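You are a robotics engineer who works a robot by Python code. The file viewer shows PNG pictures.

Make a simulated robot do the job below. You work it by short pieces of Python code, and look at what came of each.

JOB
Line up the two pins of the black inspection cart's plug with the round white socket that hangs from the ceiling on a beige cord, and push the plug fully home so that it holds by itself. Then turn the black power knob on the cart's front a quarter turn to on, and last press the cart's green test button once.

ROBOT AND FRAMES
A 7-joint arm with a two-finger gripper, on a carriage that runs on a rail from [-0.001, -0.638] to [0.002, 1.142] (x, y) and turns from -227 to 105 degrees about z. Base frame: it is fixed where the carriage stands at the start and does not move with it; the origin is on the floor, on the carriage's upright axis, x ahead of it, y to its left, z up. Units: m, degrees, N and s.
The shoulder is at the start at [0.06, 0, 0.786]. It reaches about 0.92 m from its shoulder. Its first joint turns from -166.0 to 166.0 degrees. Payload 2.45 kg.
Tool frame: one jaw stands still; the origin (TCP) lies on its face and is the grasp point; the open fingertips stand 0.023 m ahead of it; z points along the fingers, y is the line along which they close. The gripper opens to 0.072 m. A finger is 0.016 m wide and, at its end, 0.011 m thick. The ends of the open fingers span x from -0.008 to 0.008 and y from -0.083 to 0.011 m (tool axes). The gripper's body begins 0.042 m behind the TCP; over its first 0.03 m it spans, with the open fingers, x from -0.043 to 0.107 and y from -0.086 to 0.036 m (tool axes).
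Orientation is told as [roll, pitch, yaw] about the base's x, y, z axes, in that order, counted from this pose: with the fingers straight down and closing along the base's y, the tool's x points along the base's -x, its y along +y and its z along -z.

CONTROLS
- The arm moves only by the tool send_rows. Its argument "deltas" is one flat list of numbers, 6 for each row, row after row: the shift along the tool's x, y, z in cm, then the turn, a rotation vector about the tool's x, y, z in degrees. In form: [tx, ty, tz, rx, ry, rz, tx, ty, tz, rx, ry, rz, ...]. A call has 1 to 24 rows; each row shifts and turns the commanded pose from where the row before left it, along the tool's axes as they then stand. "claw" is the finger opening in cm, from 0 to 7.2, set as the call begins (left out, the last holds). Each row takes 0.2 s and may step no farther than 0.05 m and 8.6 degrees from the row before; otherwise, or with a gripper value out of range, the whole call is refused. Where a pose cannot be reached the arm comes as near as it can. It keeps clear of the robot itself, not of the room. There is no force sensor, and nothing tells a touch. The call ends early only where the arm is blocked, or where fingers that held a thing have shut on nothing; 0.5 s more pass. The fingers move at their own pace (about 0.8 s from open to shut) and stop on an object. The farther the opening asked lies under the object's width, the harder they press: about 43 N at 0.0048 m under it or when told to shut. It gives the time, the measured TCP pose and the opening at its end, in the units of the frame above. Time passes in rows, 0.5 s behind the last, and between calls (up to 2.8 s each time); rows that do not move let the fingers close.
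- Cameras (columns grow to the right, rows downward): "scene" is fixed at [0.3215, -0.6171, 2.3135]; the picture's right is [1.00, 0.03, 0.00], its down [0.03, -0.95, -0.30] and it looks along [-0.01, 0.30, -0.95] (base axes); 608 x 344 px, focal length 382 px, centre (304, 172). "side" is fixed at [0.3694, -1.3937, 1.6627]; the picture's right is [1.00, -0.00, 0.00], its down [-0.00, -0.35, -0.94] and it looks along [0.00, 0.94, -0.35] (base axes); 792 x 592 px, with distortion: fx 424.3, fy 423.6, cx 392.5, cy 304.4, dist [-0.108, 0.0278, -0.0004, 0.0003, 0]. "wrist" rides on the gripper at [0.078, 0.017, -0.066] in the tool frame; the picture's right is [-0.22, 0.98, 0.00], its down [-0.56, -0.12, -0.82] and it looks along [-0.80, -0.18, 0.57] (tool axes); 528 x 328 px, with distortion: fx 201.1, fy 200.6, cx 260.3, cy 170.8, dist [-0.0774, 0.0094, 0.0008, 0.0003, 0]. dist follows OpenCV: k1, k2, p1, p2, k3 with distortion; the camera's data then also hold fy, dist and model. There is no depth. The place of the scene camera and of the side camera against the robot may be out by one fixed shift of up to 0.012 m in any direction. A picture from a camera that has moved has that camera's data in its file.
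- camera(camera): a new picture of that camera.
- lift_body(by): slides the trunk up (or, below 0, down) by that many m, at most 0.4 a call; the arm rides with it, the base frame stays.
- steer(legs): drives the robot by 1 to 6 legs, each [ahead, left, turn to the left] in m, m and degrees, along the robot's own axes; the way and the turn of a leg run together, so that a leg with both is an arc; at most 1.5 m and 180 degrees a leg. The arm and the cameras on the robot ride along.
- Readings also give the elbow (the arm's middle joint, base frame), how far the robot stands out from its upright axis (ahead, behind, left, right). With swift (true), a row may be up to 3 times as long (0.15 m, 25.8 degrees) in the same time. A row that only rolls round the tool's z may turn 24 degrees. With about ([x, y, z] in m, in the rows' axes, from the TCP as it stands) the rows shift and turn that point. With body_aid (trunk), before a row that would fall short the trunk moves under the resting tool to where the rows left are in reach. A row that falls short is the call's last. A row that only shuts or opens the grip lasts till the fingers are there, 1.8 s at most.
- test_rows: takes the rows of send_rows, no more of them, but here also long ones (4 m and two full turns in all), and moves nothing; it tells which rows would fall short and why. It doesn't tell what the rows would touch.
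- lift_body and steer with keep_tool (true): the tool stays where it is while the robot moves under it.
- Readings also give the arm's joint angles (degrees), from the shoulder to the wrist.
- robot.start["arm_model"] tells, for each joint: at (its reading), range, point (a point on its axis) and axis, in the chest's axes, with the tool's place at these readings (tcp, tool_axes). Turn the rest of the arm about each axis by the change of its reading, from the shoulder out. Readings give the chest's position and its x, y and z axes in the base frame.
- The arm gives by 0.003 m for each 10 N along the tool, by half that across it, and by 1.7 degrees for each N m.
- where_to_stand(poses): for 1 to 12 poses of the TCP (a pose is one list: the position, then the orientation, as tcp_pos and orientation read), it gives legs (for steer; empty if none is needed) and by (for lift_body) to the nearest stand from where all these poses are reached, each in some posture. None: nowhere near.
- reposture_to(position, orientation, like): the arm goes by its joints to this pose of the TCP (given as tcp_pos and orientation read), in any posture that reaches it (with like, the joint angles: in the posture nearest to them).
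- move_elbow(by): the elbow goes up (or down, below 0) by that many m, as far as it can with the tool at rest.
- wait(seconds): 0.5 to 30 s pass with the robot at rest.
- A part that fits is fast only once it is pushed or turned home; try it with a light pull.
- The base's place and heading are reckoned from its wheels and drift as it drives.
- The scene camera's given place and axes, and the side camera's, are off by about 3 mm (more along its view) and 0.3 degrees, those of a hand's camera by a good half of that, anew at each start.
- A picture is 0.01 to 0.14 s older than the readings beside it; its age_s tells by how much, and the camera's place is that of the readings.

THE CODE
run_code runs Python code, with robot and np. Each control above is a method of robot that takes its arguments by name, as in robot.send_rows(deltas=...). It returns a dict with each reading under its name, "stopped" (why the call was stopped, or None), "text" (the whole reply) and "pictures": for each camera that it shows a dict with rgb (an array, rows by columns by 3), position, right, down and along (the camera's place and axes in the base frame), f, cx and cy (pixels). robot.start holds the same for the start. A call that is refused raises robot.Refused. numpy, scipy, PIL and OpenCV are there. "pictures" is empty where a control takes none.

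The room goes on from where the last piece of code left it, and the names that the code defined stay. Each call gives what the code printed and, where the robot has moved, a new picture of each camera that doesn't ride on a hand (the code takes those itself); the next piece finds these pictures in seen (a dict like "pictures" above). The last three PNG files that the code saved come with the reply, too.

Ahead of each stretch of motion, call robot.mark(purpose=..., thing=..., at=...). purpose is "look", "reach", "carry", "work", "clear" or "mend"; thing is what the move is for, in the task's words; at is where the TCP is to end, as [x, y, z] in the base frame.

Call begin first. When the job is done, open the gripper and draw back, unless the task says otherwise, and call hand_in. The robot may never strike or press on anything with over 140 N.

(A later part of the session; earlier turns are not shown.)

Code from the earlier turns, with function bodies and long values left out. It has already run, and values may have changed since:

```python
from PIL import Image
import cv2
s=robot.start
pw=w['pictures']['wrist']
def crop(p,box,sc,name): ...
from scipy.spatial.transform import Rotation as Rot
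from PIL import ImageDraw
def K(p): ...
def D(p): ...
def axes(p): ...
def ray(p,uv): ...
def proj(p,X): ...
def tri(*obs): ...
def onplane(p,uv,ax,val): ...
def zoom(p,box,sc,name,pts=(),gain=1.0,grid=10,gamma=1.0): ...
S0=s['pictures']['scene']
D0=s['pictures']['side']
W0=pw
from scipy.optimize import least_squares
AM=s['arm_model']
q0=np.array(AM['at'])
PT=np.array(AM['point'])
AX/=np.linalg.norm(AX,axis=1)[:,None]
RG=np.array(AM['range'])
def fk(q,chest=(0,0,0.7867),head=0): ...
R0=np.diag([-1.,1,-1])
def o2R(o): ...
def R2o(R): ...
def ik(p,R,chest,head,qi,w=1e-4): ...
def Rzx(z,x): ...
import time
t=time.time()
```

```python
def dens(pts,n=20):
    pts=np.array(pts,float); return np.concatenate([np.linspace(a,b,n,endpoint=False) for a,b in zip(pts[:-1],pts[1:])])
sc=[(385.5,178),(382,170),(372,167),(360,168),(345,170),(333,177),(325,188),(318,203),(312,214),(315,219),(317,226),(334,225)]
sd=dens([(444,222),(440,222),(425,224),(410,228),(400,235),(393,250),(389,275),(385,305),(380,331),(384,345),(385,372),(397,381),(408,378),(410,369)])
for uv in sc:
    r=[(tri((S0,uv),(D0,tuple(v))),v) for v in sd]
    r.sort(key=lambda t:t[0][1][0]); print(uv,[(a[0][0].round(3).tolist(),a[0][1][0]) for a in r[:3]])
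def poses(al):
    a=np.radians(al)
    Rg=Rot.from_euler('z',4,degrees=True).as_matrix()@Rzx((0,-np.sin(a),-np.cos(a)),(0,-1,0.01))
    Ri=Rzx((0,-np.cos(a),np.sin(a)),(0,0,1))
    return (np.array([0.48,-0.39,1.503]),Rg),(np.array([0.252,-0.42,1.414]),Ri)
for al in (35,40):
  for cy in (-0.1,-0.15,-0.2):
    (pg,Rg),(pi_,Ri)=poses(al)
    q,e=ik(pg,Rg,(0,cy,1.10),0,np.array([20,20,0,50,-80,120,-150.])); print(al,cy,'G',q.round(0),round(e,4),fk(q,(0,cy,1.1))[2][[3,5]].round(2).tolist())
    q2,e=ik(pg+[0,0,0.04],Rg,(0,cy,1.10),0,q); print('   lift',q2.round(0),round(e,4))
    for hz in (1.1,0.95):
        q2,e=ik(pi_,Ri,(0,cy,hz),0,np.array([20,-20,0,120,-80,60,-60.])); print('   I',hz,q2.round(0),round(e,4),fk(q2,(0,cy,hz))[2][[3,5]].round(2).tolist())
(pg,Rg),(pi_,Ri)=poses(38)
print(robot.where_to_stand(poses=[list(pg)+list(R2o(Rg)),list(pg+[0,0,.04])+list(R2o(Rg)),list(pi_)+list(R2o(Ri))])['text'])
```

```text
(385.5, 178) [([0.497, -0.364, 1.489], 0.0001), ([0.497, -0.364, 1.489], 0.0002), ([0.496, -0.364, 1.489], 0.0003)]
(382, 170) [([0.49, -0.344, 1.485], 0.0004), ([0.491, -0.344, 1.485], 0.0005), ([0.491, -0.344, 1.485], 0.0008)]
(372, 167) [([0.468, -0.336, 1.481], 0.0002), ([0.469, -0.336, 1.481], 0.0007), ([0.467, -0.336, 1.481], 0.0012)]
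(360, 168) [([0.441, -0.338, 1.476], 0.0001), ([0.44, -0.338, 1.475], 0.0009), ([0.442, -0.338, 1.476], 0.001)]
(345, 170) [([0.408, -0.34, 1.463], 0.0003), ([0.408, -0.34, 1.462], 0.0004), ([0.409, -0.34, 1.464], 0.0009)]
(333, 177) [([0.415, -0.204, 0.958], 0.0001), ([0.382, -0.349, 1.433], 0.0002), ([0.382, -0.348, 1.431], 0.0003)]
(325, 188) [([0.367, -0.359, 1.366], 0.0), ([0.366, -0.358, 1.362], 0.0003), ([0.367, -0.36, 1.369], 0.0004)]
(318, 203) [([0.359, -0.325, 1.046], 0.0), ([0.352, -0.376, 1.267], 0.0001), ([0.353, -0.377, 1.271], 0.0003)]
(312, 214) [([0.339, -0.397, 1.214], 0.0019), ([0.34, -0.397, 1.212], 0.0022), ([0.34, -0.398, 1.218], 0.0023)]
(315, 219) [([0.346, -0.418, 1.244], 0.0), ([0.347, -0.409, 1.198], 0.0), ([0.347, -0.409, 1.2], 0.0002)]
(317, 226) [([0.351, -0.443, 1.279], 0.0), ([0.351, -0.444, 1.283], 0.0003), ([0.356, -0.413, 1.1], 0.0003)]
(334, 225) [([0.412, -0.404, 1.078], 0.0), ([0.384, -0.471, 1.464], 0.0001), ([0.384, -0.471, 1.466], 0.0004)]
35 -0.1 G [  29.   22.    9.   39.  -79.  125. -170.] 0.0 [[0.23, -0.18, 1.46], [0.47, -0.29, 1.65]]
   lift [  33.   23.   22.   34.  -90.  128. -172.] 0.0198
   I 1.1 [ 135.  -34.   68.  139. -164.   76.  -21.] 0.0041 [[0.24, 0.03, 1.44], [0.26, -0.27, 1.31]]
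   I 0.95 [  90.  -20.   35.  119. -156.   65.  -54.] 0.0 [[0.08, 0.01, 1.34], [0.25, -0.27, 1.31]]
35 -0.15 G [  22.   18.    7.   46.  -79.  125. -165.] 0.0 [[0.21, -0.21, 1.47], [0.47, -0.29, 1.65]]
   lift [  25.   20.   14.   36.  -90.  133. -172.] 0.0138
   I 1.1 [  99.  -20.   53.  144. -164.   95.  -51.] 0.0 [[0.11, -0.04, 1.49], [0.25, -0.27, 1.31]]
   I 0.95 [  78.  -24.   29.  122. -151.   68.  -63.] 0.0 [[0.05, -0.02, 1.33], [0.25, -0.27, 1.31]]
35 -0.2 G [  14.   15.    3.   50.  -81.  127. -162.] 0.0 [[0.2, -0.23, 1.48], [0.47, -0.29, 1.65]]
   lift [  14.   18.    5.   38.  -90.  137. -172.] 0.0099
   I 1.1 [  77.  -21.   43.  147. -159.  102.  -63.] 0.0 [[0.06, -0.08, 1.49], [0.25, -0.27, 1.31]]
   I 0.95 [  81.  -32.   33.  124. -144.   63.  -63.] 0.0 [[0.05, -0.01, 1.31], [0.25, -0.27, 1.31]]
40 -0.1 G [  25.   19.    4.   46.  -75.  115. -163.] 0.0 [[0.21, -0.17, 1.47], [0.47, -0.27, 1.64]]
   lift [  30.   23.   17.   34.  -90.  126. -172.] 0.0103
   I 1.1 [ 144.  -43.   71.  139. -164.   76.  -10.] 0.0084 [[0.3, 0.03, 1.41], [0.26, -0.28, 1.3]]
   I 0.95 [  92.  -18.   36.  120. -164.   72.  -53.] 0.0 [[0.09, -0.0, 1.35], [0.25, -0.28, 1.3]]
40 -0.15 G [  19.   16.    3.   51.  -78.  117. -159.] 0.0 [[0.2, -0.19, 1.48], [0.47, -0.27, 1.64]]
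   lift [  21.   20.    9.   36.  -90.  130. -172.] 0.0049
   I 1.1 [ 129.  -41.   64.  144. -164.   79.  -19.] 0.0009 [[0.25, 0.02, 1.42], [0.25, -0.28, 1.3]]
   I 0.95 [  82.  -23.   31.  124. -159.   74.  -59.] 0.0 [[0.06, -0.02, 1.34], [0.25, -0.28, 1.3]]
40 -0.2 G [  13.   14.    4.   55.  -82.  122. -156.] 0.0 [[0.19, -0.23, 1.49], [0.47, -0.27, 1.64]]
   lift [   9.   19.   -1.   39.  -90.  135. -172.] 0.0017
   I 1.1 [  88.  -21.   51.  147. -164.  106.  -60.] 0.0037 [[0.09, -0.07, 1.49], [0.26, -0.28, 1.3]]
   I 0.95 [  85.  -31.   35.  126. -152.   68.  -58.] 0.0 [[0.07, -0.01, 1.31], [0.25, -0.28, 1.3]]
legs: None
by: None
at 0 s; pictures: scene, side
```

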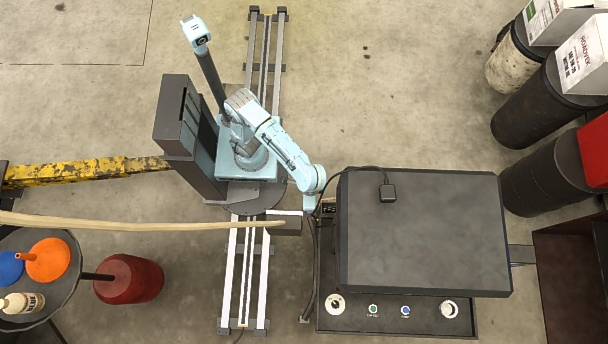

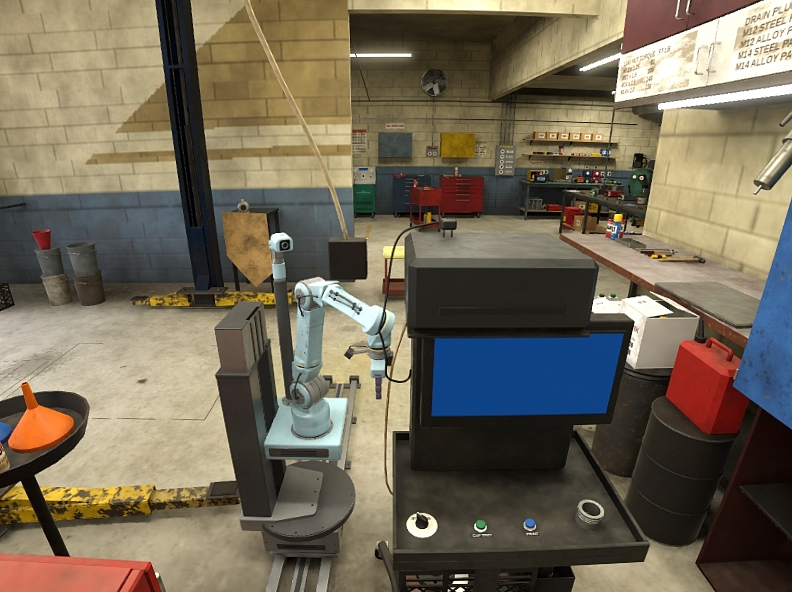

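```python
def ikq3(p,R,chest,head,qi,q3):
    idx=[0,1,3,4,5,6]
    def f(x):
        q=np.insert(x,2,q3); a,B,_=fk(q,chest,head)
        return np.r_[(a-p),0.2*Rot.from_matrix(B@R.T).as_rotvec()]
    r=least_squares(f,np.array(qi,float)[idx],x_scale=30,max_nfev=60)
    q=np.insert(r.x,2,q3); return (q+180)%360-180,np.linalg.norm(r.fun)
def marg(q): return min((q-RG[:,0]).min(),(RG[:,1]-q).min())
al=42
for cy in (-0.12,-0.2):
    (pg,Rg),(pi_,Ri)=poses(al)
    for name,p,R,hz,seeds in (('G',pg,Rg,1.105,([20,20,0,50,-80,120,-150],[20,20,0,50,140,-120,100])),
                        ('pre',pg+[0,0.04,0.03],Rg,1.105,([20,20,0,50,-80,120,-150],[20,20,0,50,140,-120,100])),
                        ('I1.1',pi_,Ri,1.105,([60,-20,0,140,-120,100,-90],[60,-20,0,140,120,-100,150])),
                        ('I0.9',pi_,Ri,0.9,([60,-20,0,120,-120,70,-90],[60,-20,0,120,90,-70,150]))):
        for sd_ in seeds:
            for q3 in (-40,-20,0,20,40):
                q,e=ikq3(p,R,(0,cy,hz),0,sd_,q3)
                if e<1e-3: print(cy,name,q.round(0),'m',round(marg(q)),fk(q,(0,cy,hz))[2][3].round(2))
r=robot.test_rows(deltas=[0,10,-10,0,0,0]); print(r)
```

```text
-0.12 G [  -4.   19.  -40.   52.  -54.  105. -163.] m 9 [ 0.22 -0.13  1.48]
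-0.12 G [   8.   17.  -20.   52.  -64.  108. -160.] m 12 [ 0.21 -0.15  1.48]
-0.12 G [  20.   16.    0.   52.  -74.  111. -158.] m 14 [ 0.2  -0.17  1.48]
-0.12 G [  32.   17.   20.   52.  -84.  115. -157.] m 15 [ 0.2  -0.19  1.48]
-0.12 G [  43.   19.   40.   52.  -95.  121. -157.] m 15 [ 0.19 -0.21  1.48]
-0.12 G [  -4.   19.  -40.   52. -168. -105.   83.] m -4 [ 0.22 -0.13  1.48]
-0.12 G [   8.   17.  -20.   52. -176. -108.   89.] m -12 [ 0.21 -0.15  1.48]
-0.12 G [  20.   16.    0.   52.  178. -111.   94.] m -14 [ 0.2  -0.17  1.48]
-0.12 G [  32.   17.   20.   52.  173. -115.  100.] m -9 [ 0.2  -0.19  1.48]
-0.12 G [  43.   19.   40.   52.  168. -121.  106.] m -4 [ 0.19 -0.21  1.48]
-0.12 pre [  -6.   20.  -40.   44.  -60.  116. -169.] m 3 [ 0.23 -0.13  1.48]
-0.12 pre [   4.   18.  -20.   44.  -72.  120. -166.] m 6 [ 0.22 -0.14  1.48]
-0.12 pre [  15.   17.    0.   44.  -83.  123. -165.] m 7 [ 0.21 -0.16  1.48]
-0.12 pre [  26.   18.   20.   44.  -94.  128. -165.] m 7 [ 0.21 -0.18  1.48]
-0.12 pre [  36.   20.   40.   44. -108.  135. -166.] m 6 [ 0.21 -0.2   1.48]
-0.12 pre [  -6.   20.  -40.   44. -163. -116.   89.] m 1 [ 0.23 -0.13  1.48]
-0.12 pre [   4.   18.  -20.   44. -171. -120.   95.] m -7 [ 0.22 -0.14  1.48]
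-0.12 pre [  15.   17.    0.   44. -177. -123.  101.] m -13 [ 0.21 -0.16  1.48]
-0.12 pre [  26.   18.   20.   44.  177. -128.  107.] m -13 [ 0.21 -0.18  1.48]
-0.12 pre [  36.   20.   40.   44.  172. -135.  114.] m -8 [ 0.21 -0.2   1.48]
-0.12 I1.1 [ -2.  -5. -40. 143. 167. 129. -80.] m -3 [ 0.06 -0.14  1.51]
-0.12 I1.1 [ 20.  -4. -20. 143. 169. 127. -77.] m -5 [ 0.06 -0.13  1.51]
-0.12 I1.1 [ 41.  -4.   0. 143. 171. 126. -75.] m -7 [ 0.07 -0.13  1.51]
-0.12 I1.1 [ 62.  -4.  20. 143. 172. 124. -72.] m -8 [ 0.08 -0.12  1.51]
-0.12 I1.1 [ 83.  -5.  40. 143. 174. 122. -69.] m -10 [ 0.08 -0.11  1.51]
-0.12 I1.1 [  -2.   -5.  -40.  143.   81. -129. -167.] m 4 [ 0.06 -0.14  1.51]
-0.12 I1.1 [  20.   -4.  -20.  143.   80. -127. -166.] m 4 [ 0.06 -0.13  1.51]
-0.12 I1.1 [  41.   -4.    0.  143.   79. -126. -166.] m 4 [ 0.07 -0.13  1.51]
-0.12 I1.1 [  62.   -4.   20.  143.   79. -124. -166.] m 4 [ 0.08 -0.12  1.51]
-0.12 I1.1 [  83.   -5.   40.  143.   78. -122. -165.] m 4 [ 0.08 -0.11  1.51]
-0.12 I0.9 [ -22.  -24.  -40.  114. -179.   99. -108.] m -15 [-0.06 -0.2   1.28]
-0.12 I0.9 [  12.  -17.  -20.  114. -170.   87.  -88.] m -6 [-0.03 -0.11  1.3 ]
-0.12 I0.9 [  41.  -16.    0.  114. -165.   80.  -77.] m -1 [ 0.   -0.07  1.3 ]
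-0.12 I0.9 [  69.  -17.   20.  114. -162.   72.  -66.] m 2 [ 0.04 -0.04  1.3 ]
-0.12 I0.9 [ 103.  -24.   40.  114. -159.   60.  -46.] m 5 [0.12 0.01 1.28]
-0.12 I0.9 [ -77.  -57.  -40.  114.   45. -124.   92.] m 27 [ 0.01 -0.44  1.14]
-0.12 I0.9 [ 12. -17. -20. 114.  61. -87. 143.] m 29 [-0.03 -0.11  1.3 ]
-0.12 I0.9 [ 41. -16.   0. 114.  60. -80. 148.] m 24 [ 0.   -0.07  1.3 ]
-0.12 I0.9 [ 69. -17.  20. 114.  58. -72. 154.] m 18 [ 0.04 -0.04  1.3 ]
-0.12 I0.9 [103. -24.  40. 114.  53. -60. 166.] m 6 [0.12 0.01 1.28]
-0.2 G [ -17.   15.  -40.   58.  -64.  111. -156.] m 16 [ 0.19 -0.18  1.49]
-0.2 G [  -4.   13.  -20.   58.  -73.  115. -154.] m 18 [ 0.19 -0.2   1.49]
-0.2 G [   9.   12.    0.   58.  -81.  118. -153.] m 19 [ 0.18 -0.22  1.49]
-0.2 G [  23.   13.   20.   58.  -89.  122. -152.] m 20 [ 0.18 -0.24  1.49]
-0.2 G [  36.   15.   40.   58.  -98.  127. -153.] m 19 [ 0.18 -0.26  1.49]
-0.2 G [ -17.   15.  -40.   58. -172. -111.   96.] m -8 [ 0.19 -0.18  1.49]
-0.2 G [  -4.   13.  -20.   58. -177. -115.  102.] m -13 [ 0.19 -0.2   1.49]
-0.2 G [   9.   12.    0.   58.  179. -118.  107.] m -15 [ 0.18 -0.22  1.49]
-0.2 G [  23.   13.   20.   58.  176. -122.  112.] m -12 [ 0.18 -0.24  1.49]
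-0.2 G [  36.   15.   40.   58.  172. -127.  118.] m -8 [ 0.18 -0.26  1.49]
-0.2 pre [ -19.   17.  -40.   48.  -71.  124. -164.] m 8 [ 0.21 -0.17  1.48]
-0.2 pre [  -8.   15.  -20.   48.  -82.  128. -163.] m 9 [ 0.2  -0.19  1.49]
-0.2 pre [   4.   15.    0.   48.  -92.  132. -162.] m 10 [ 0.2  -0.21  1.49]
-0.2 pre [  16.   15.   20.   48. -102.  137. -163.] m 9 [ 0.2  -0.23  1.49]
-0.2 pre [  27.   17.   40.   48. -116.  144. -166.] m 6 [ 0.2  -0.25  1.48]
-0.2 pre [ -19.   17.  -40.   48. -165. -124.  102.] m -1 [ 0.21 -0.17  1.48]
-0.2 pre [  -8.   15.  -20.   48. -171. -128.  108.] m -7 [ 0.2  -0.19  1.49]
-0.2 pre [   4.   15.    0.   48. -175. -132.  114.] m -11 [ 0.2  -0.21  1.49]
-0.2 pre [  16.   15.   20.   48. -178. -137.  121.] m -14 [ 0.2  -0.23  1.49]
-0.2 pre [  27.   17.   40.   48.  179. -145.  129.] m -15 [ 0.2  -0.25  1.48]
-0.2 I1.1 [ -23.  -14.  -40.  149.  110. -156. -161.] m -2 [ 0.01 -0.25  1.51]
-0.2 I1.1 [   1.  -11.  -20.  149.  167.  145. -100.] m -3 [ 0.02 -0.21  1.51]
-0.2 I1.1 [ 24. -10.   0. 149. 173. 138. -92.] m -9 [ 0.03 -0.19  1.51]
-0.2 I1.1 [ 47. -11.  20. 149. 178. 132. -84.] m -14 [ 0.04 -0.16  1.51]
-0.2 I1.1 [  71.  -14.   40.  149. -175.  123.  -74.] m -11 [ 0.06 -0.13  1.51]
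-0.2 I1.1 [ -23.  -14.  -40.  149.  110. -156. -161.] m -2 [ 0.01 -0.25  1.51]
-0.2 I1.1 [   1.  -11.  -20.  149.  167.  145. -100.] m -3 [ 0.02 -0.21  1.51]
-0.2 I1.1 [  24.  -10.    0.  149.   98. -138. -167.] m -2 [ 0.03 -0.19  1.51]
-0.2 I1.1 [  47.  -11.   20.  149.   95. -132. -168.] m -2 [ 0.04 -0.16  1.51]
-0.2 I1.1 [  71.  -14.   40.  149.   90. -123. -168.] m -2 [ 0.06 -0.13  1.51]
-0.2 I0.9 [ -10.  -24.  -20.  118.   73. -107.  133.] m 29 [-0.07 -0.24  1.28]
-0.2 I0.9 [  24.  -22.    0.  118. -163.   92.  -96.] m 1 [-0.05 -0.15  1.29]
-0.2 I0.9 [  58.  -24.   20.  118. -155.   77.  -79.] m 9 [-0.   -0.08  1.28]
-0.2 I0.9 [ -10.  -24.  -20.  118.   73. -107.  133.] m 29 [-0.07 -0.24  1.28]
-0.2 I0.9 [ 24. -22.   0. 118.  72. -92. 139.] m 29 [-0.05 -0.15  1.29]
-0.2 I0.9 [ 58. -24.  20. 118.  69. -77. 145.] m 27 [-0.   -0.08  1.28]
{'stopped': None, 'text': 'every row is in reach', 'every row is in reach': '', 'pictures': {}}
at 0 s; pictures: scene, side
```

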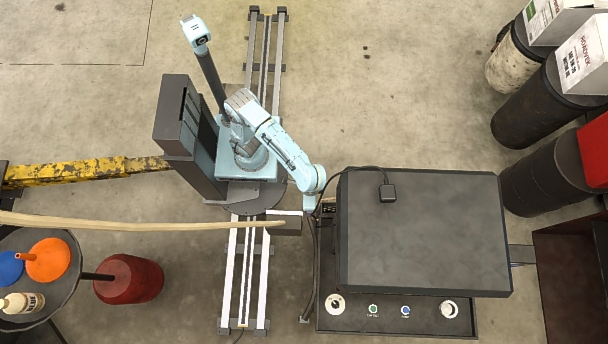

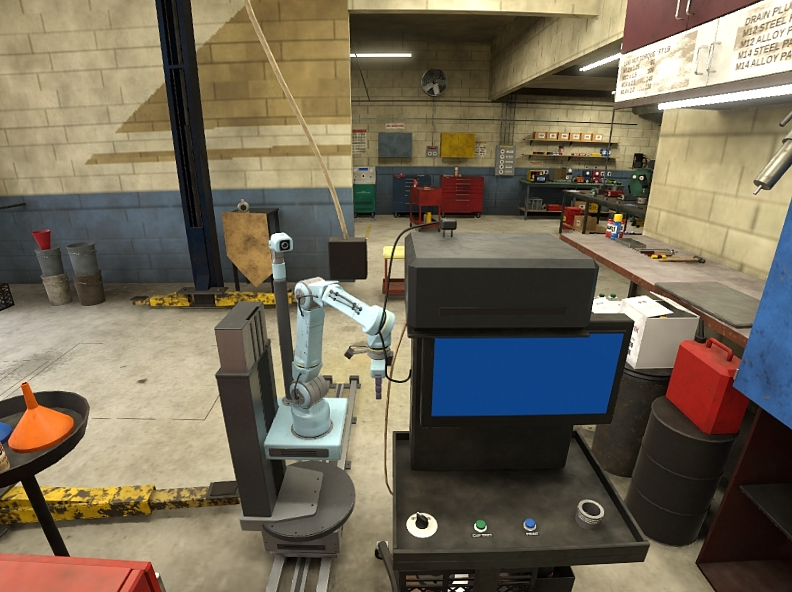

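```python
(pg,Rg),(pi_,Ri)=poses(42)
for cy in (-0.2,-0.26):
  for hz in (0.85,0.8,0.75,0.70):
    for q3 in (-10,10,30):
        q,e=ikq3(pi_,Ri,(0,cy,hz),0,[30,-15,0,90,-130,70,-90],q3)
        if e<1e-3: print(cy,hz,q.round(0),'m',round(marg(q)),fk(q,(0,cy,hz))[2][3].round(2))
# look pose on the way
cy=-0.2
a=np.radians(42)
zt=np.array([0,-np.sin(a),-np.cos(a)])
camT=np.array([0.078,0.017,-0.066])
Rs=o2R(s['orientation']); camAx=axes(W0)@Rs; camT=Rs.T@(W0['position']-np.array(s['tcp_pos'])); print(camT,camAx)
def vcam(p,R):
    A=camAx@R.T; d=dict(W0); d.update(position=p+R@np.array([0.078,0.017,-0.066]),right=A[0],down=A[1],along=A[2]); return d
for roll in (0,15,30):
    Rl=Rzx(zt,(-1,0,0))@Rot.from_euler('z',-roll,degrees=True).as_matrix()
    for pl in ([0.30,-0.29,1.44],[0.30,-0.30,1.50],[0.33,-0.29,1.50]):
        pl=np.array(pl)
        q,e=ik(pl,Rl,(0,cy,1.105),0,np.array([0,-10,0,100,-80,110,-100.]))
        c=vcam(pl,Rl)
        print(roll,pl,Rl[:,0].round(2),q.round(0),round(e,4),proj(c,[[0.27,-0.44,1.424],[0.498,-0.397,1.49]]).round(0).tolist(),c['position'].round(2))
```

```text
-0.2 0.85 [   7.  -22.  -10.  109. -163.   91. -108.] m 1 [-0.06 -0.19  1.24]
-0.2 0.85 [  41.  -22.   10.  109. -154.   77.  -91.] m 10 [-0.02 -0.12  1.24]
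-0.2 0.85 [  82.  -29.   30.  109. -145.   56.  -67.] m 19 [ 0.06 -0.03  1.22]
-0.2 0.8 [   6.  -20.  -10.   99. -159.   84. -111.] m 5 [-0.05 -0.19  1.19]
-0.2 0.8 [  41.  -20.   10.   99. -148.   70.  -96.] m 16 [-0.01 -0.13  1.19]
-0.2 0.8 [  84.  -27.   30.   99. -138.   49.  -72.] m 26 [ 0.06 -0.05  1.18]
-0.2 0.75 [   7.  -18.  -10.   88. -153.   76. -115.] m 11 [-0.03 -0.2   1.15]
-0.2 0.75 [  41.  -18.   10.   88. -142.   64. -102.] m 22 [-0.   -0.14  1.15]
-0.2 0.75 [  83.  -23.   30.   88. -130.   45.  -83.] m 34 [ 0.06 -0.07  1.14]
-0.2 0.7 [   8.  -14.  -10.   75. -145.   68. -120.] m 19 [ 0.  -0.2  1.1]
-0.2 0.7 [  40.  -14.   10.   75. -135.   59. -111.] m 29 [ 0.02 -0.16  1.1 ]
-0.2 0.7 [  78.  -18.   30.   75. -122.   45.  -99.] m 42 [ 0.06 -0.11  1.1 ]
-0.26 0.85 [ -11.  -24.  -10.  111. -171.  108. -128.] m -7 [-0.07 -0.29  1.24]
-0.26 0.85 [  26.  -24.   10.  111. -155.   90. -108.] m 9 [-0.06 -0.2   1.24]
-0.26 0.85 [  74.  -33.   30.  111. -138.   60.  -78.] m 26 [ 0.02 -0.07  1.21]
-0.26 0.8 [ -12.  -23.  -10.  101. -166.  100. -131.] m -2 [-0.06 -0.29  1.19]
-0.26 0.8 [  26.  -23.   10.  101. -151.   83. -112.] m 13 [-0.05 -0.2   1.19]
-0.26 0.8 [  77.  -32.   30.  101. -131.   52.  -83.] m 33 [ 0.04 -0.07  1.16]
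-0.26 0.75 [ -11.  -20.  -10.   89. -161.   92. -133.] m 3 [-0.04 -0.29  1.14]
-0.26 0.75 [  26.  -20.   10.   89. -146.   77. -117.] m 18 [-0.03 -0.21  1.14]
-0.26 0.75 [  77.  -28.   30.   89. -124.   49.  -93.] m 40 [ 0.04 -0.1   1.12]
-0.26 0.7 [ -11.  -16.  -10.   76. -155.   84. -136.] m 9 [-0.01 -0.28  1.1 ]
-0.26 0.7 [  25.  -16.   10.   76. -141.   72. -124.] m 23 [-0.   -0.22  1.1 ]
-0.26 0.7 [  70.  -21.   30.   76. -121.   51. -109.] m 43 [ 0.04 -0.14  1.09]
[ 0.07976864  0.01803925 -0.0654    ] [[-2.20402758e-01  9.75416810e-01  3.00000000e-04]
 [-5.59880457e-01 -1.26277368e-01 -8.18900000e-01]
 [-7.98785846e-01 -1.80694419e-01  5.73900000e-01]]
0 [ 0.3  -0.29  1.44] [-1.  0.  0.] [  3. -16.   7. 101. -81. 119. -41.] 0.0 [[139.0, 49.0], [217.0, 229.0]] [ 0.22 -0.23  1.48]
0 [ 0.3 -0.3  1.5] [-1.  0.  0.] [  6. -14.   7.  88. -88. 130. -56.] 0.0 [[198.0, 18.0], [248.0, 204.0]] [ 0.22 -0.24  1.54]
0 [ 0.33 -0.29  1.5 ] [-1.  0.  0.] [  3. -10.   7.  84. -90. 132. -55.] 0.0 [[176.0, -20.0], [238.0, 191.0]] [ 0.25 -0.23  1.54]
15 [ 0.3  -0.29  1.44] [-0.97 -0.19  0.17] [  2. -16.   7. 101. -81. 120. -56.] 0.0 [[130.0, 14.0], [176.0, 223.0]] [ 0.22 -0.25  1.49]
15 [ 0.3 -0.3  1.5] [-0.97 -0.19  0.17] [  6. -14.   7.  88. -88. 130. -71.] 0.0 [[201.0, -1.0], [213.0, 200.0]] [ 0.22 -0.26  1.55]
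15 [ 0.33 -0.29  1.5 ] [-0.97 -0.19  0.17] [  3. -10.   7.  84. -90. 132. -70.] 0.0 [[187.0, -47.0], [205.0, 186.0]] [ 0.25 -0.25  1.55]
30 [ 0.3  -0.29  1.44] [-0.87 -0.37  0.33] [  2. -16.   6. 101. -81. 120. -71.] 0.0 [[131.0, -28.0], [132.0, 212.0]] [ 0.22 -0.26  1.51]
30 [ 0.3 -0.3  1.5] [-0.87 -0.37  0.33] [  5. -14.   7.  88. -88. 130. -86.] 0.0 [[210.0, -19.0], [176.0, 192.0]] [ 0.22 -0.27  1.57]
30 [ 0.33 -0.29  1.5 ] [-0.87 -0.37  0.33] [  3. -10.   7.  84. -90. 132. -85.] 0.0 [[207.0, -71.0], [171.0, 176.0]] [ 0.25 -0.26  1.57]
at 0 s; pictures: none, as the robot has not moved
```

```python
from scipy.interpolate import CubicSpline, PchipInterpolator
from scipy.spatial.transform import RotationSpline, Slerp
ST={'p':np.array([0.339,-0.273,1.000]),'R':R0.copy()}
LOG=[]
def path(way,v=0.035,w=6.5,n=None,ease=True):
    """smooth path from the commanded pose through way [(p,R),..] -> list of poses"""
    ps=[ST['p']]+[np.array(a,float) for a,_ in way]; Rs=[ST['R']]+[b for _,b in way]
    L=[0]
    for i in range(1,len(ps)):
        L.append(L[-1]+max(np.linalg.norm(ps[i]-ps[i-1])/v,np.degrees(Rot.from_matrix(Rs[i-1].T@Rs[i]).magnitude())/w,1e-3))
    L=np.array(L); P=PchipInterpolator(L,np.array(ps))
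    Q=RotationSpline(L,Rot.from_matrix(np.array(Rs))) if len(ps)>2 else Slerp(L,Rot.from_matrix(np.array(Rs)))
    if n is None: n=int(np.ceil(L[-1]))+(1 if ease else 0)
    wts=np.ones(n)
    if ease and n>2: wts[0]=wts[-1]=0.5
    u=np.minimum(np.cumsum(wts)/wts.sum()*L[-1],L[-1])
    return [(P(t),Q(t).as_matrix()) for t in u]
def rows(pp):
    p,R=ST['p'],ST['R'];out=[]
    for a,B in pp:
        out+=list(R.T@(a-p)*100)+list(Rot.from_matrix(R.T@B).as_rotvec(degrees=True)); p,R=a,B
    return [float(round(x,4)) for x in out]
def test(pp): return robot.test_rows(deltas=rows(pp))['text']
def show(r):
    LOG.append(r); print({k:r.get(k) for k in ('stopped','t','tcp_pos','orientation','gripper_width','joint angles','elbow','chest position','robot x, y, heading','trunk travel left (down, up)')})
def go(pp,**kw):
    r=robot.send_rows(deltas=rows(pp),**kw); ST['p'],ST['R']=np.array(pp[-1][0]),pp[-1][1]; show(r)
    e=np.array(r['tcp_pos'])-ST['p']; er=Rot.from_matrix(o2R(r['orientation'])@ST['R'].T).as_rotvec(degrees=True)
    print(' err mm',(e*1000).round(1),'deg',er.round(2))
    if r['stopped']: print(r['text'])
    return r
def sync(r): ST['p']=np.array(r['tcp_pos']);ST['R']=o2R(r['orientation'])
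def cam(n): return robot.camera(camera=n)['pictures'][n]
Rl=Rzx(zt,(-1,0,0))
pp=path([([0.30,-0.06,1.12],Rl)])
print(len(pp),test(pp))
if 'every row' in test(pp):
    robot.mark(purpose='reach',thing="the cart's plug",at=[0.48,-0.39,1.503])
    r=go(pp)
    if not r['stopped']:
        up=r['trunk travel left (down, up)'][1]
        r=robot.lift_body(by=round(up-0.002,3)); show(r)
        r=robot.steer(legs=[[0,-0.22,0]]); show(r); sync(r)
        W1=cam('wrist'); zoom(W1,(0,0,528,328),2,'a.png',grid=50); print({k:v for k,v in W1.items() if k!='rgb'})
```

```text
9 every row is in reach
{'stopped': None, 't': 2.3, 'tcp_pos': [0.3005, -0.06, 1.1168], 'orientation': [-42.0, -0.1, -0.2], 'gripper_width': 0.0721, 'joint angles': [21.1, -17.8, 23.3, 100.9, -74.6, 117.2, -41.3], 'elbow': [-0.0159, 0.0458, 1.1842], 'chest position': [-0.0007, -0.0006, 0.7867], 'robot x, y, heading': [0.0008, 0.0026, 0.0], 'trunk travel left (down, up)': [-0.269, 0.321]}
 err mm [ 0.5  0.  -3.2] deg [-0.  -0.1 -0.2]
{'stopped': None, 't': 6.7, 'tcp_pos': [0.3001, -0.0594, 1.4358], 'orientation': [-41.9, 0.0, -0.1], 'gripper_width': 0.0721, 'joint angles': [22.0, -17.9, 23.9, 101.0, -74.1, 116.9, -41.5], 'elbow': [-0.0196, 0.0498, 1.4994], 'chest position': [-0.0005, -0.0004, 1.1055], 'robot x, y, heading': [0.0008, 0.0026, 0.0], 'trunk travel left (down, up)': [-0.588, 0.002]}
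{'stopped': None, 't': 8.6, 'tcp_pos': [0.2993, -0.2784, 1.437], 'orientation': [-41.9, 0.0, -0.1], 'gripper_width': 0.0721, 'joint angles': [22.0, -17.9, 23.9, 100.8, -74.2, 117.0, -41.6], 'elbow': [-0.0179, -0.1696, 1.5047], 'chest position': [-0.0011, -0.2181, 1.1048], 'robot x, y, heading': [0.001, -0.2168, 0.1], 'trunk travel left (down, up)': [-0.588, 0.002]}
{'position': array([ 0.2226, -0.219 ,  1.4718]), 'right': array([ 0.2206,  0.7267, -0.6506]), 'down': array([0.56  , 0.4518, 0.6944]), 'along': array([ 0.7986, -0.5176, -0.3073]), 'f': 201.1, 'cx': 260.3, 'cy': 170.8, 'fy': 200.6, 'dist': array([-0.0774,  0.0094,  0.0008,  0.0003,  0.    ]), 'model': 'radial', 'age_s': 0.106}
at 9 s; pictures: scene, side, a.png
```

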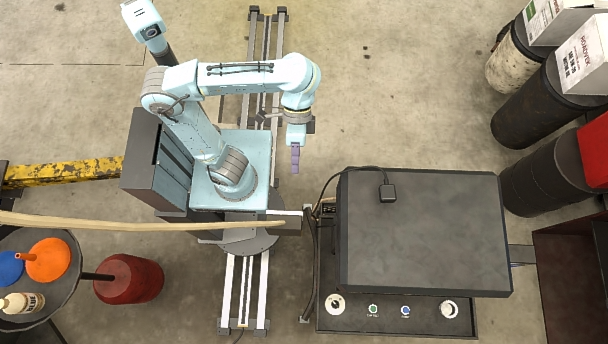

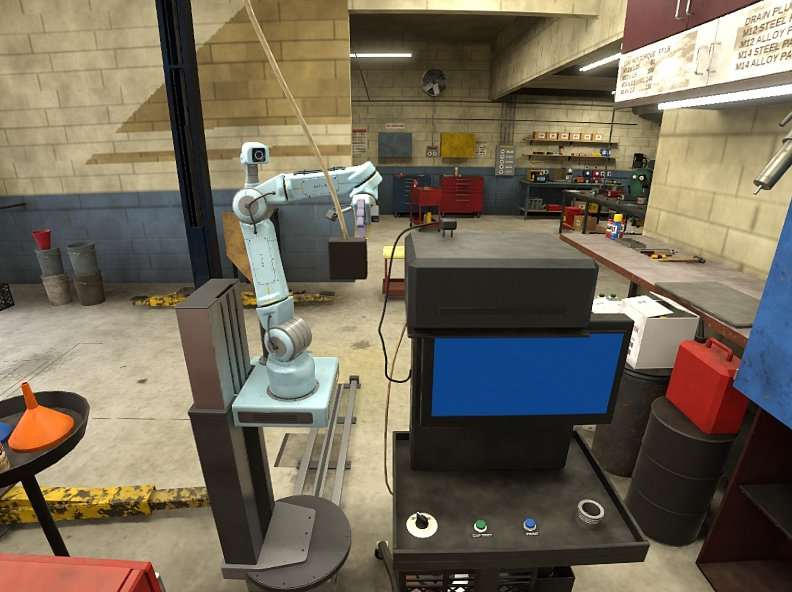

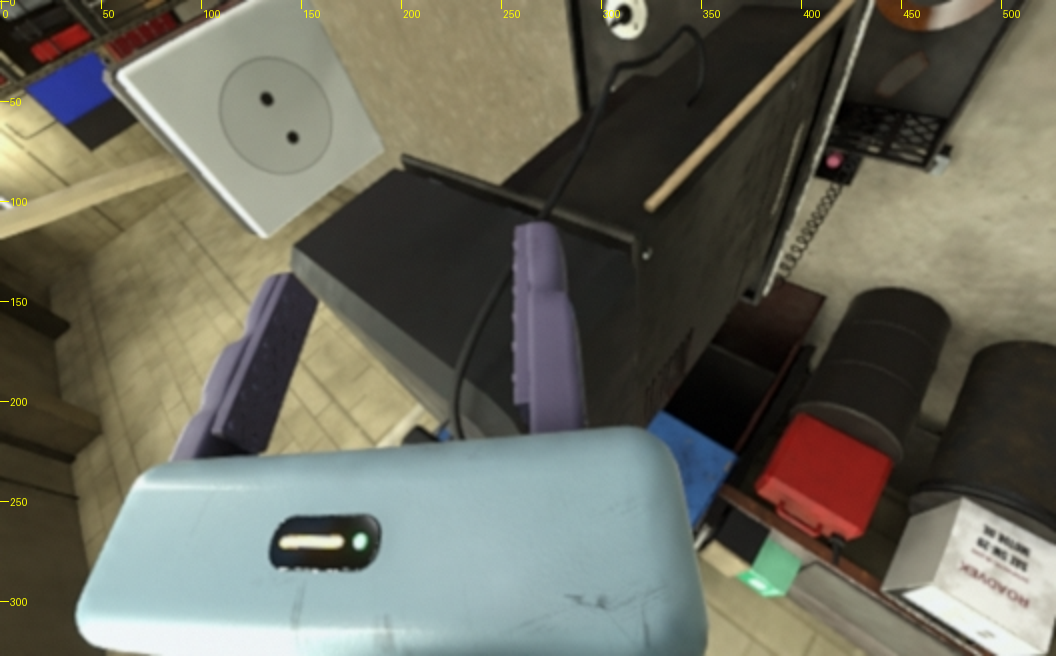

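```python
zoom(W1,(45,0,200,125),8,'a.png',grid=10)
def blob(p,uv,r=5,dark=True):
    g=np.asarray(p['rgb']).astype(float).mean(2); u,v=int(round(uv[0])),int(round(uv[1]))
    a=g[v-r:v+r+1,u-r:u+r+1]; bg=np.median(np.r_[a[0],a[-1],a[:,0],a[:,-1]])
    w=(bg-a) if dark else (a-bg); w=np.clip(w-0.25*w.max(),0,None)
    yy,xx=np.mgrid[v-r:v+r+1,u-r:u+r+1]; return np.array([(w*xx).sum(),(w*yy).sum()])/w.sum()
h1=[blob(W1,(133,49),6),blob(W1,(146,68.5),6)]; print(h1)
for y in (-0.43,-0.44,-0.45):
    a,b=[onplane(W1,tuple(h),1,y) for h in h1]; print(y,a,b,np.linalg.norm(a-b))
    print('   corners',[onplane(W1,h,1,y).tolist() for h in [(58,36.5),(131.5,119),(191.5,74)]])
S1=seen['scene'];D1=seen['side']
tp=[ST['p']+ST['R']@np.array(v) for v in [(0.008,0,0.023),(-0.008,0,0.023),(0.008,-0.083,0.023),(-0.008,-0.083,0.023),(0.008,0.011,0.023),(-0.008,0.011,0.023)]]
zoom(S1,(270,120,320,185),15,'b.png',pts=proj(S1,tp),grid=5)
zoom(D1,(335,185,385,245),15,'c.png',pts=proj(D1,tp),grid=5)
```

```text
[array([132.97967238,  49.05026021]), array([145.941674 ,  68.2571539])]
-0.43 [ 0.2691 -0.43    1.4203] [ 0.2873 -0.43    1.4202] 0.01820027472320129
   corners [[0.2382, -0.43, 1.46], [0.3167, -0.43, 1.4604], [0.3162, -0.43, 1.3823]]
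-0.44 [ 0.2713 -0.44    1.4178] [ 0.2904 -0.44    1.4178] 0.019100000000000006
   corners [[0.2389, -0.44, 1.4594], [0.3212, -0.44, 1.4599], [0.3206, -0.44, 1.3781]]
-0.45 [ 0.2735 -0.45    1.4154] [ 0.2934 -0.45    1.4154] 0.019899999999999973
   corners [[0.2397, -0.45, 1.4589], [0.3256, -0.45, 1.4593], [0.325, -0.45, 1.3738]]
at 9 s; pictures: a.png, b.png, c.png
```

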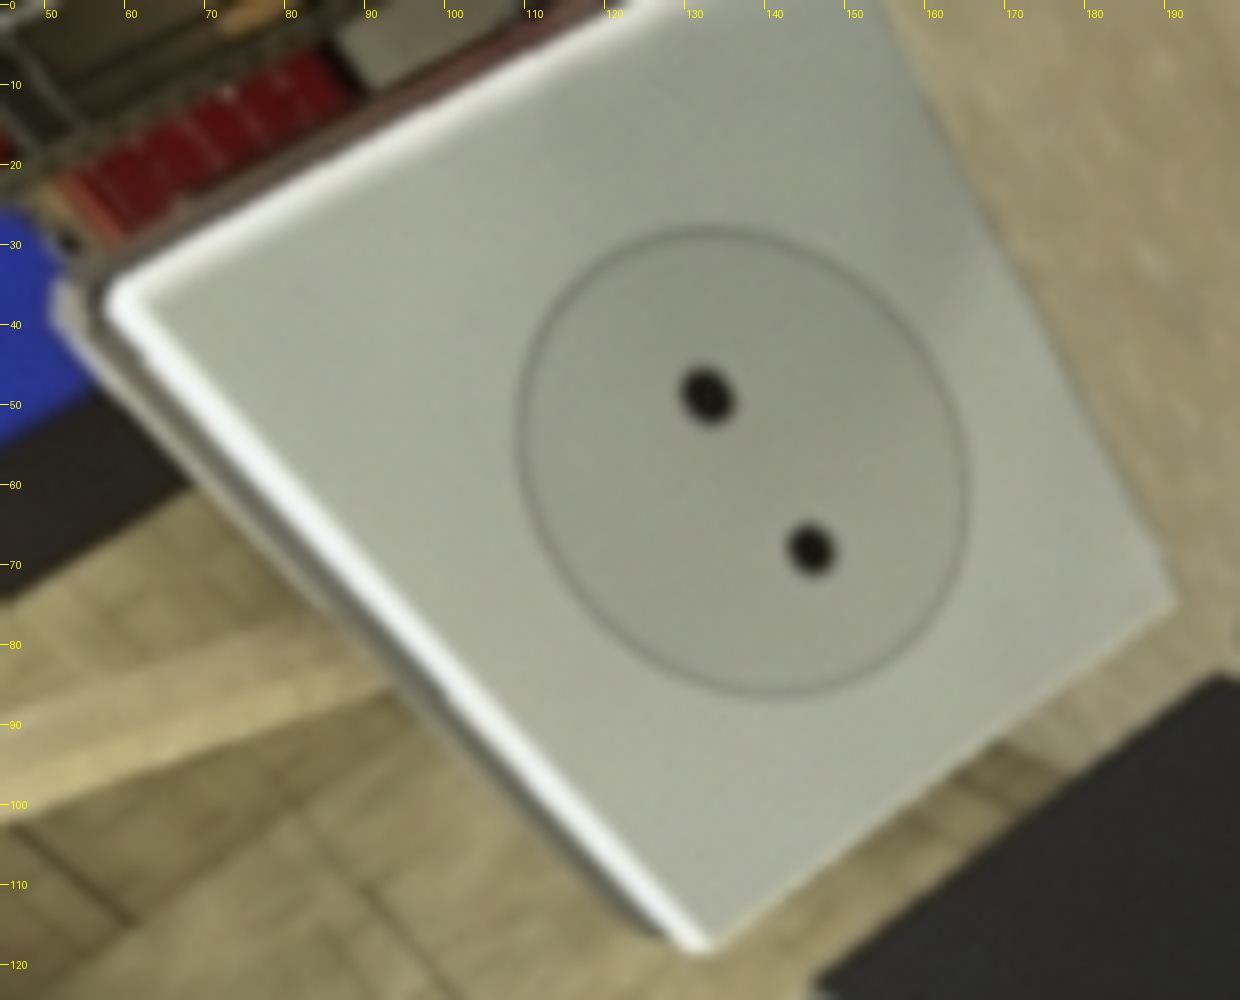

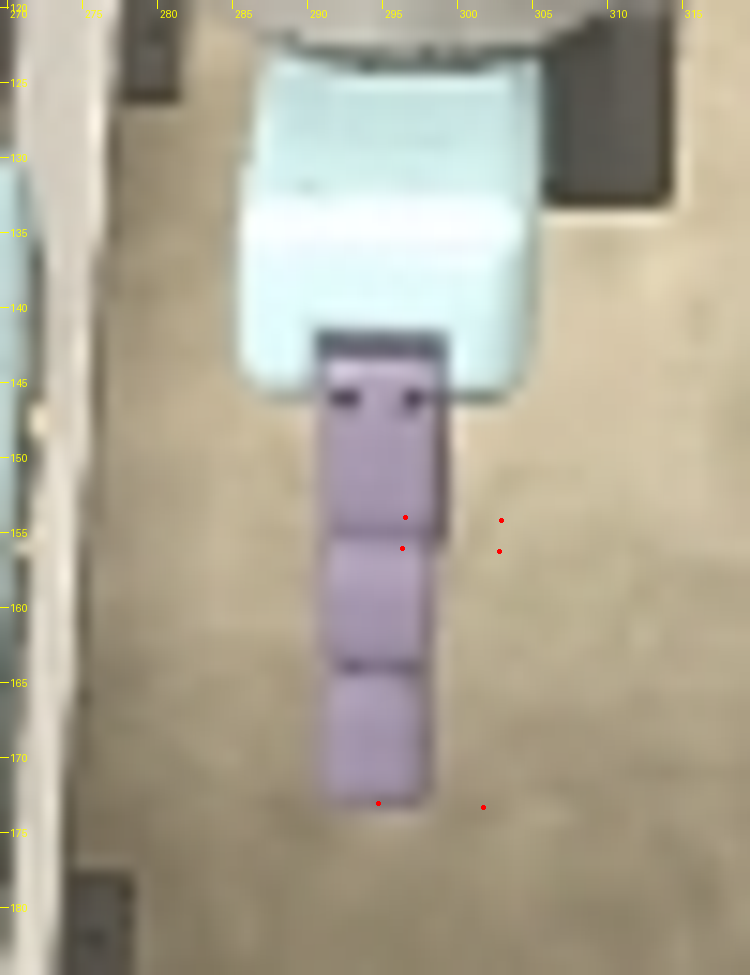

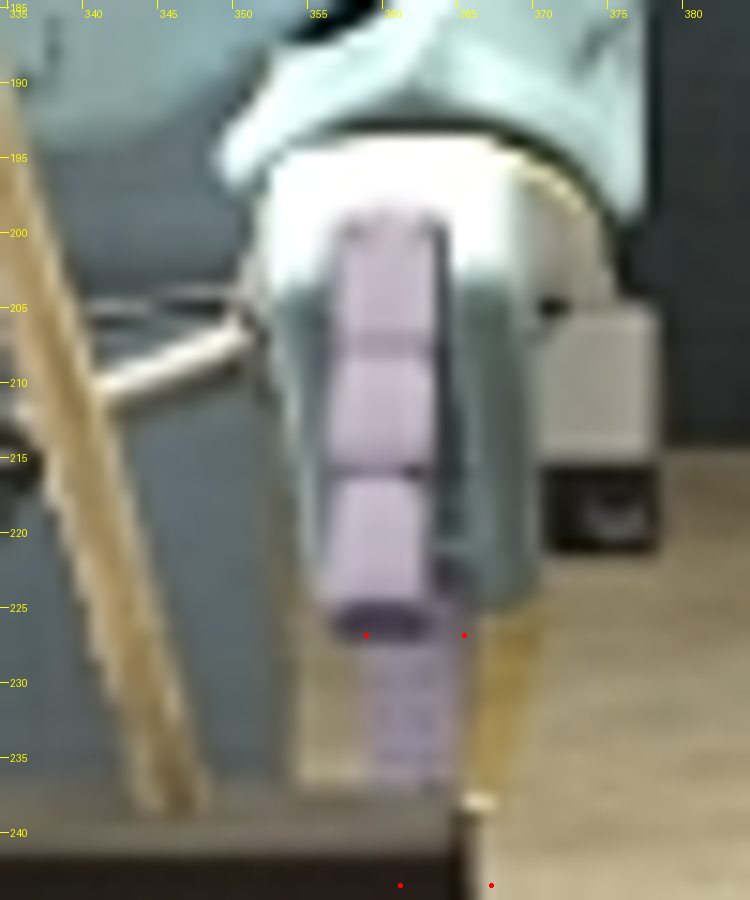

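```python
(pg,Rg),(pi_,Ri)=poses(42)
ppre=np.array([0.479,-0.357,1.528])
Rmid=Rl@Rot.from_euler('z',-48,degrees=True).as_matrix()
pp=path([([0.365,-0.305,1.515],Rmid),(ppre,Rg)],w=7.5)
pgr=np.array([0.490,-0.386,1.4975])
t=test(pp+[(pgr,Rg)]); print(len(pp),t)
tips=np.array([(x,y,0.023) for x in(-.008,.008) for y in (0.011,-0.083)])
for p,R in pp:
    T=p+tips@R.T; print(p.round(3),T[T[:,2].argmin()].round(3),T[T[:,0].argmax()].round(3))
if 'every row' in t:
    r=go(pp); W2=cam('wrist'); zoom(W2,(0,0,528,328),2,'a.png',grid=50); print({k:v for k,v in W2.items() if k!='rgb'})
```

```text
14 every row is in reach
[ 0.302 -0.279  1.445] [ 0.31  -0.286  1.42 ] [ 0.315 -0.356  1.483]
[ 0.309 -0.282  1.461] [ 0.315 -0.288  1.436] [ 0.333 -0.357  1.497]
[ 0.318 -0.285  1.476] [ 0.322 -0.291  1.45 ] [ 0.351 -0.358  1.51 ]
[ 0.328 -0.289  1.489] [ 0.33  -0.295  1.463] [ 0.37  -0.358  1.519]
[ 0.338 -0.294  1.5  ] [ 0.339 -0.299  1.474] [ 0.389 -0.358  1.527]
[ 0.35  -0.299  1.508] [ 0.349 -0.304  1.482] [ 0.409 -0.358  1.531]
[ 0.362 -0.304  1.514] [ 0.36  -0.309  1.488] [ 0.428 -0.357  1.531]
[ 0.376 -0.31   1.518] [ 0.372 -0.315  1.492] [ 0.447 -0.357  1.529]
[ 0.391 -0.316  1.521] [ 0.386 -0.323  1.495] [ 0.468 -0.356  1.527]
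[ 0.408 -0.324  1.523] [ 0.401 -0.331  1.499] [ 0.488 -0.356  1.523]
[ 0.427 -0.333  1.526] [ 0.419 -0.34   1.501] [ 0.51  -0.357  1.519]
[ 0.447 -0.342  1.527] [ 0.438 -0.351  1.503] [ 0.531 -0.358  1.514]
[ 0.468 -0.352  1.528] [ 0.458 -0.362  1.505] [ 0.552 -0.36   1.509]
[ 0.479 -0.357  1.528] [ 0.469 -0.367  1.506] [ 0.563 -0.372  1.516]
{'stopped': None, 't': 11.9, 'tcp_pos': [0.4794, -0.3569, 1.5279], 'orientation': [-0.1, 41.8, 93.6], 'gripper_width': 0.0721, 'joint angles': [19.0, 15.0, 26.5, 50.7, -105.8, 139.6, -161.5], 'elbow': [0.1961, -0.2442, 1.4908], 'chest position': [-0.0016, -0.2186, 1.1048], 'robot x, y, heading': [0.001, -0.2169, -0.0], 'trunk travel left (down, up)': [-0.588, 0.002]}
 err mm [ 0.4  0.1 -0.1] deg [ 0.2  -0.06 -0.33]
{'position': array([ 0.4618, -0.3711,  1.6276]), 'right': array([-0.9843,  0.0987, -0.1462]), 'down': array([0.0619, 0.9694, 0.2374]), 'along': array([ 0.1652,  0.2246, -0.9604]), 'f': 201.1, 'cx': 260.3, 'cy': 170.8, 'fy': 200.6, 'dist': array([-0.0774,  0.0094,  0.0008,  0.0003,  0.    ]), 'model': 'radial', 'age_s': 0.1}
at 12 s; pictures: scene, side, a.png
```

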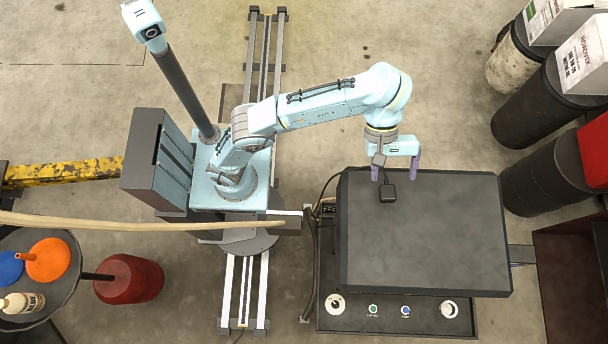

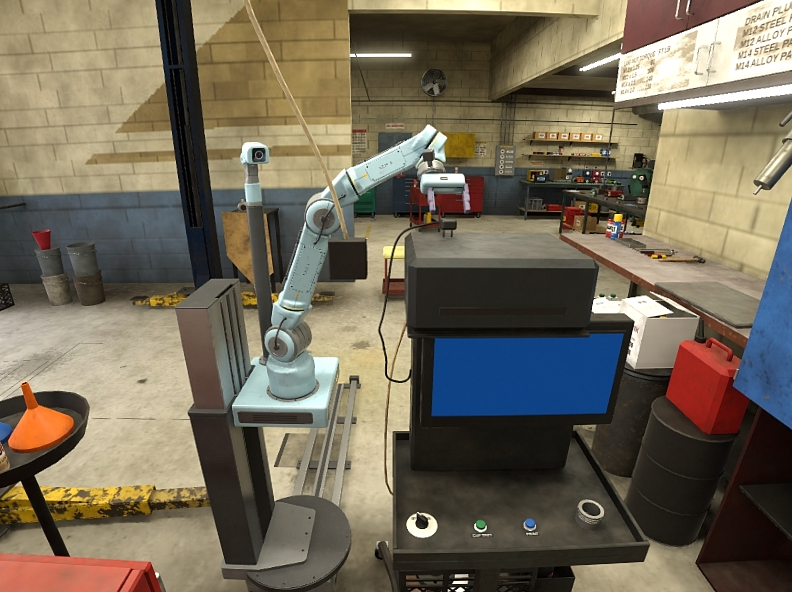

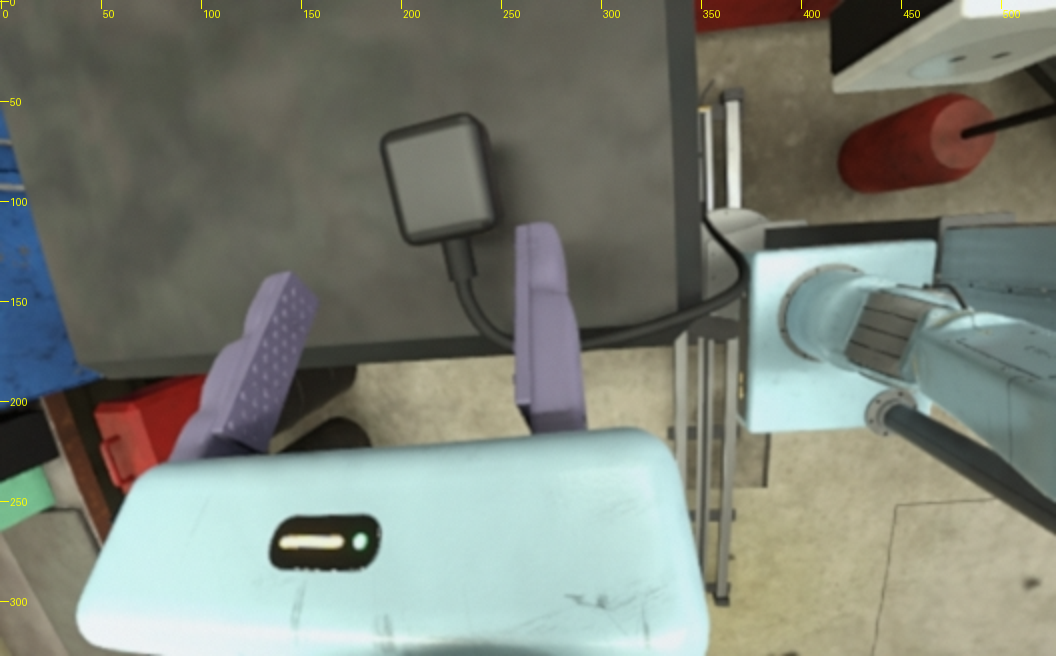

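```python
def rect(p,o,ex,ey,half,name,res=0.0001,gain=1.0,tick=0.005,gamma=1.0):
    n=int(2*half/res); a=(np.arange(n)+.5)*res-half
    U,V=np.meshgrid(a,-a); X=np.array(o)+U[...,None]*np.array(ex)+V[...,None]*np.array(ey)
    c=(X-np.array(p['position']))@axes(p).T; x=c[...,0]/c[...,2];y=c[...,1]/c[...,2]
    k1,k2,p1,p2,k3=D(p); r2=x*x+y*y; g=1+k1*r2+k2*r2**2+k3*r2**3
    xd=x*g+2*p1*x*y+p2*(r2+2*x*x); yd=y*g+p1*(r2+2*y*y)+2*p2*x*y; k=K(p)
    im=cv2.remap(np.asarray(p['rgb']).astype(np.uint8),(xd*k[0,0]+k[0,2]).astype(np.float32),(yd*k[1,1]+k[1,2]).astype(np.float32),cv2.INTER_CUBIC)
    raw=im.copy()
    im=Image.fromarray((np.clip(im/255*gain,0,1)**gamma*255).astype(np.uint8)); d=ImageDraw.Draw(im)
    ts=np.arange(-np.floor(half/tick),np.floor(half/tick)+1)*tick
    for t in ts:
        x=(t+half)/res; d.text((x+2,2),'%d'%round(t*1000),fill='yellow'); d.text((2,n-x-5),'%d'%round(t*1000),fill='yellow')
        for t2 in ts:
            y=(t2+half)/res; d.ellipse([x-1,y-1,x+1,y+1],fill='red')
    if name: im.save(name)
    return raw
rect(W2,(0.509,-0.395,1.492),(1,0,0),(0,1,0),0.045,'a.png',gain=1.7)
zoom(W2,(410,0,528,60),10,'b.png')
D2=seen['side'];S2=seen['scene']
pc=np.array(r['tcp_pos']);Rc=o2R(r['orientation'])
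tp=[pc+Rc@np.array(v) for v in [(0.008,0,0.023),(-0.008,0,0.023),(0.008,-0.083,0.023),(-0.008,-0.083,0.023),(0.008,-0.072,0.023),(-0.008,-0.072,0.023),(0.008,0.011,0.023),(-0.008,0.011,0.023),(0,0,0)]]
zoom(D2,(415,180,485,245),14,'c.png',pts=proj(D2,np.array(tp)-[0.008,0.002,-0.006]),grid=5)
h2=[blob(W2,(500.5,27.5),5),blob(W2,(478.5,29),5)];print(h2)
for a,b in zip(h1,h2): print(tri((W1,tuple(a)),(W2,tuple(b))))
print(Rc.T@(W2['position']-pc))
```

```text
[array([499.97089552,  27.24029851]), array([478.74230931,  28.99631268])]
(array([ 0.2708, -0.4394,  1.4184]), [0.0006, 0.0006])
(array([ 0.2895, -0.4393,  1.4186]), [0.0008, 0.0008])
[ 0.07619432  0.01834235 -0.06564658]
at 12 s; pictures: a.png, b.png, c.png
```

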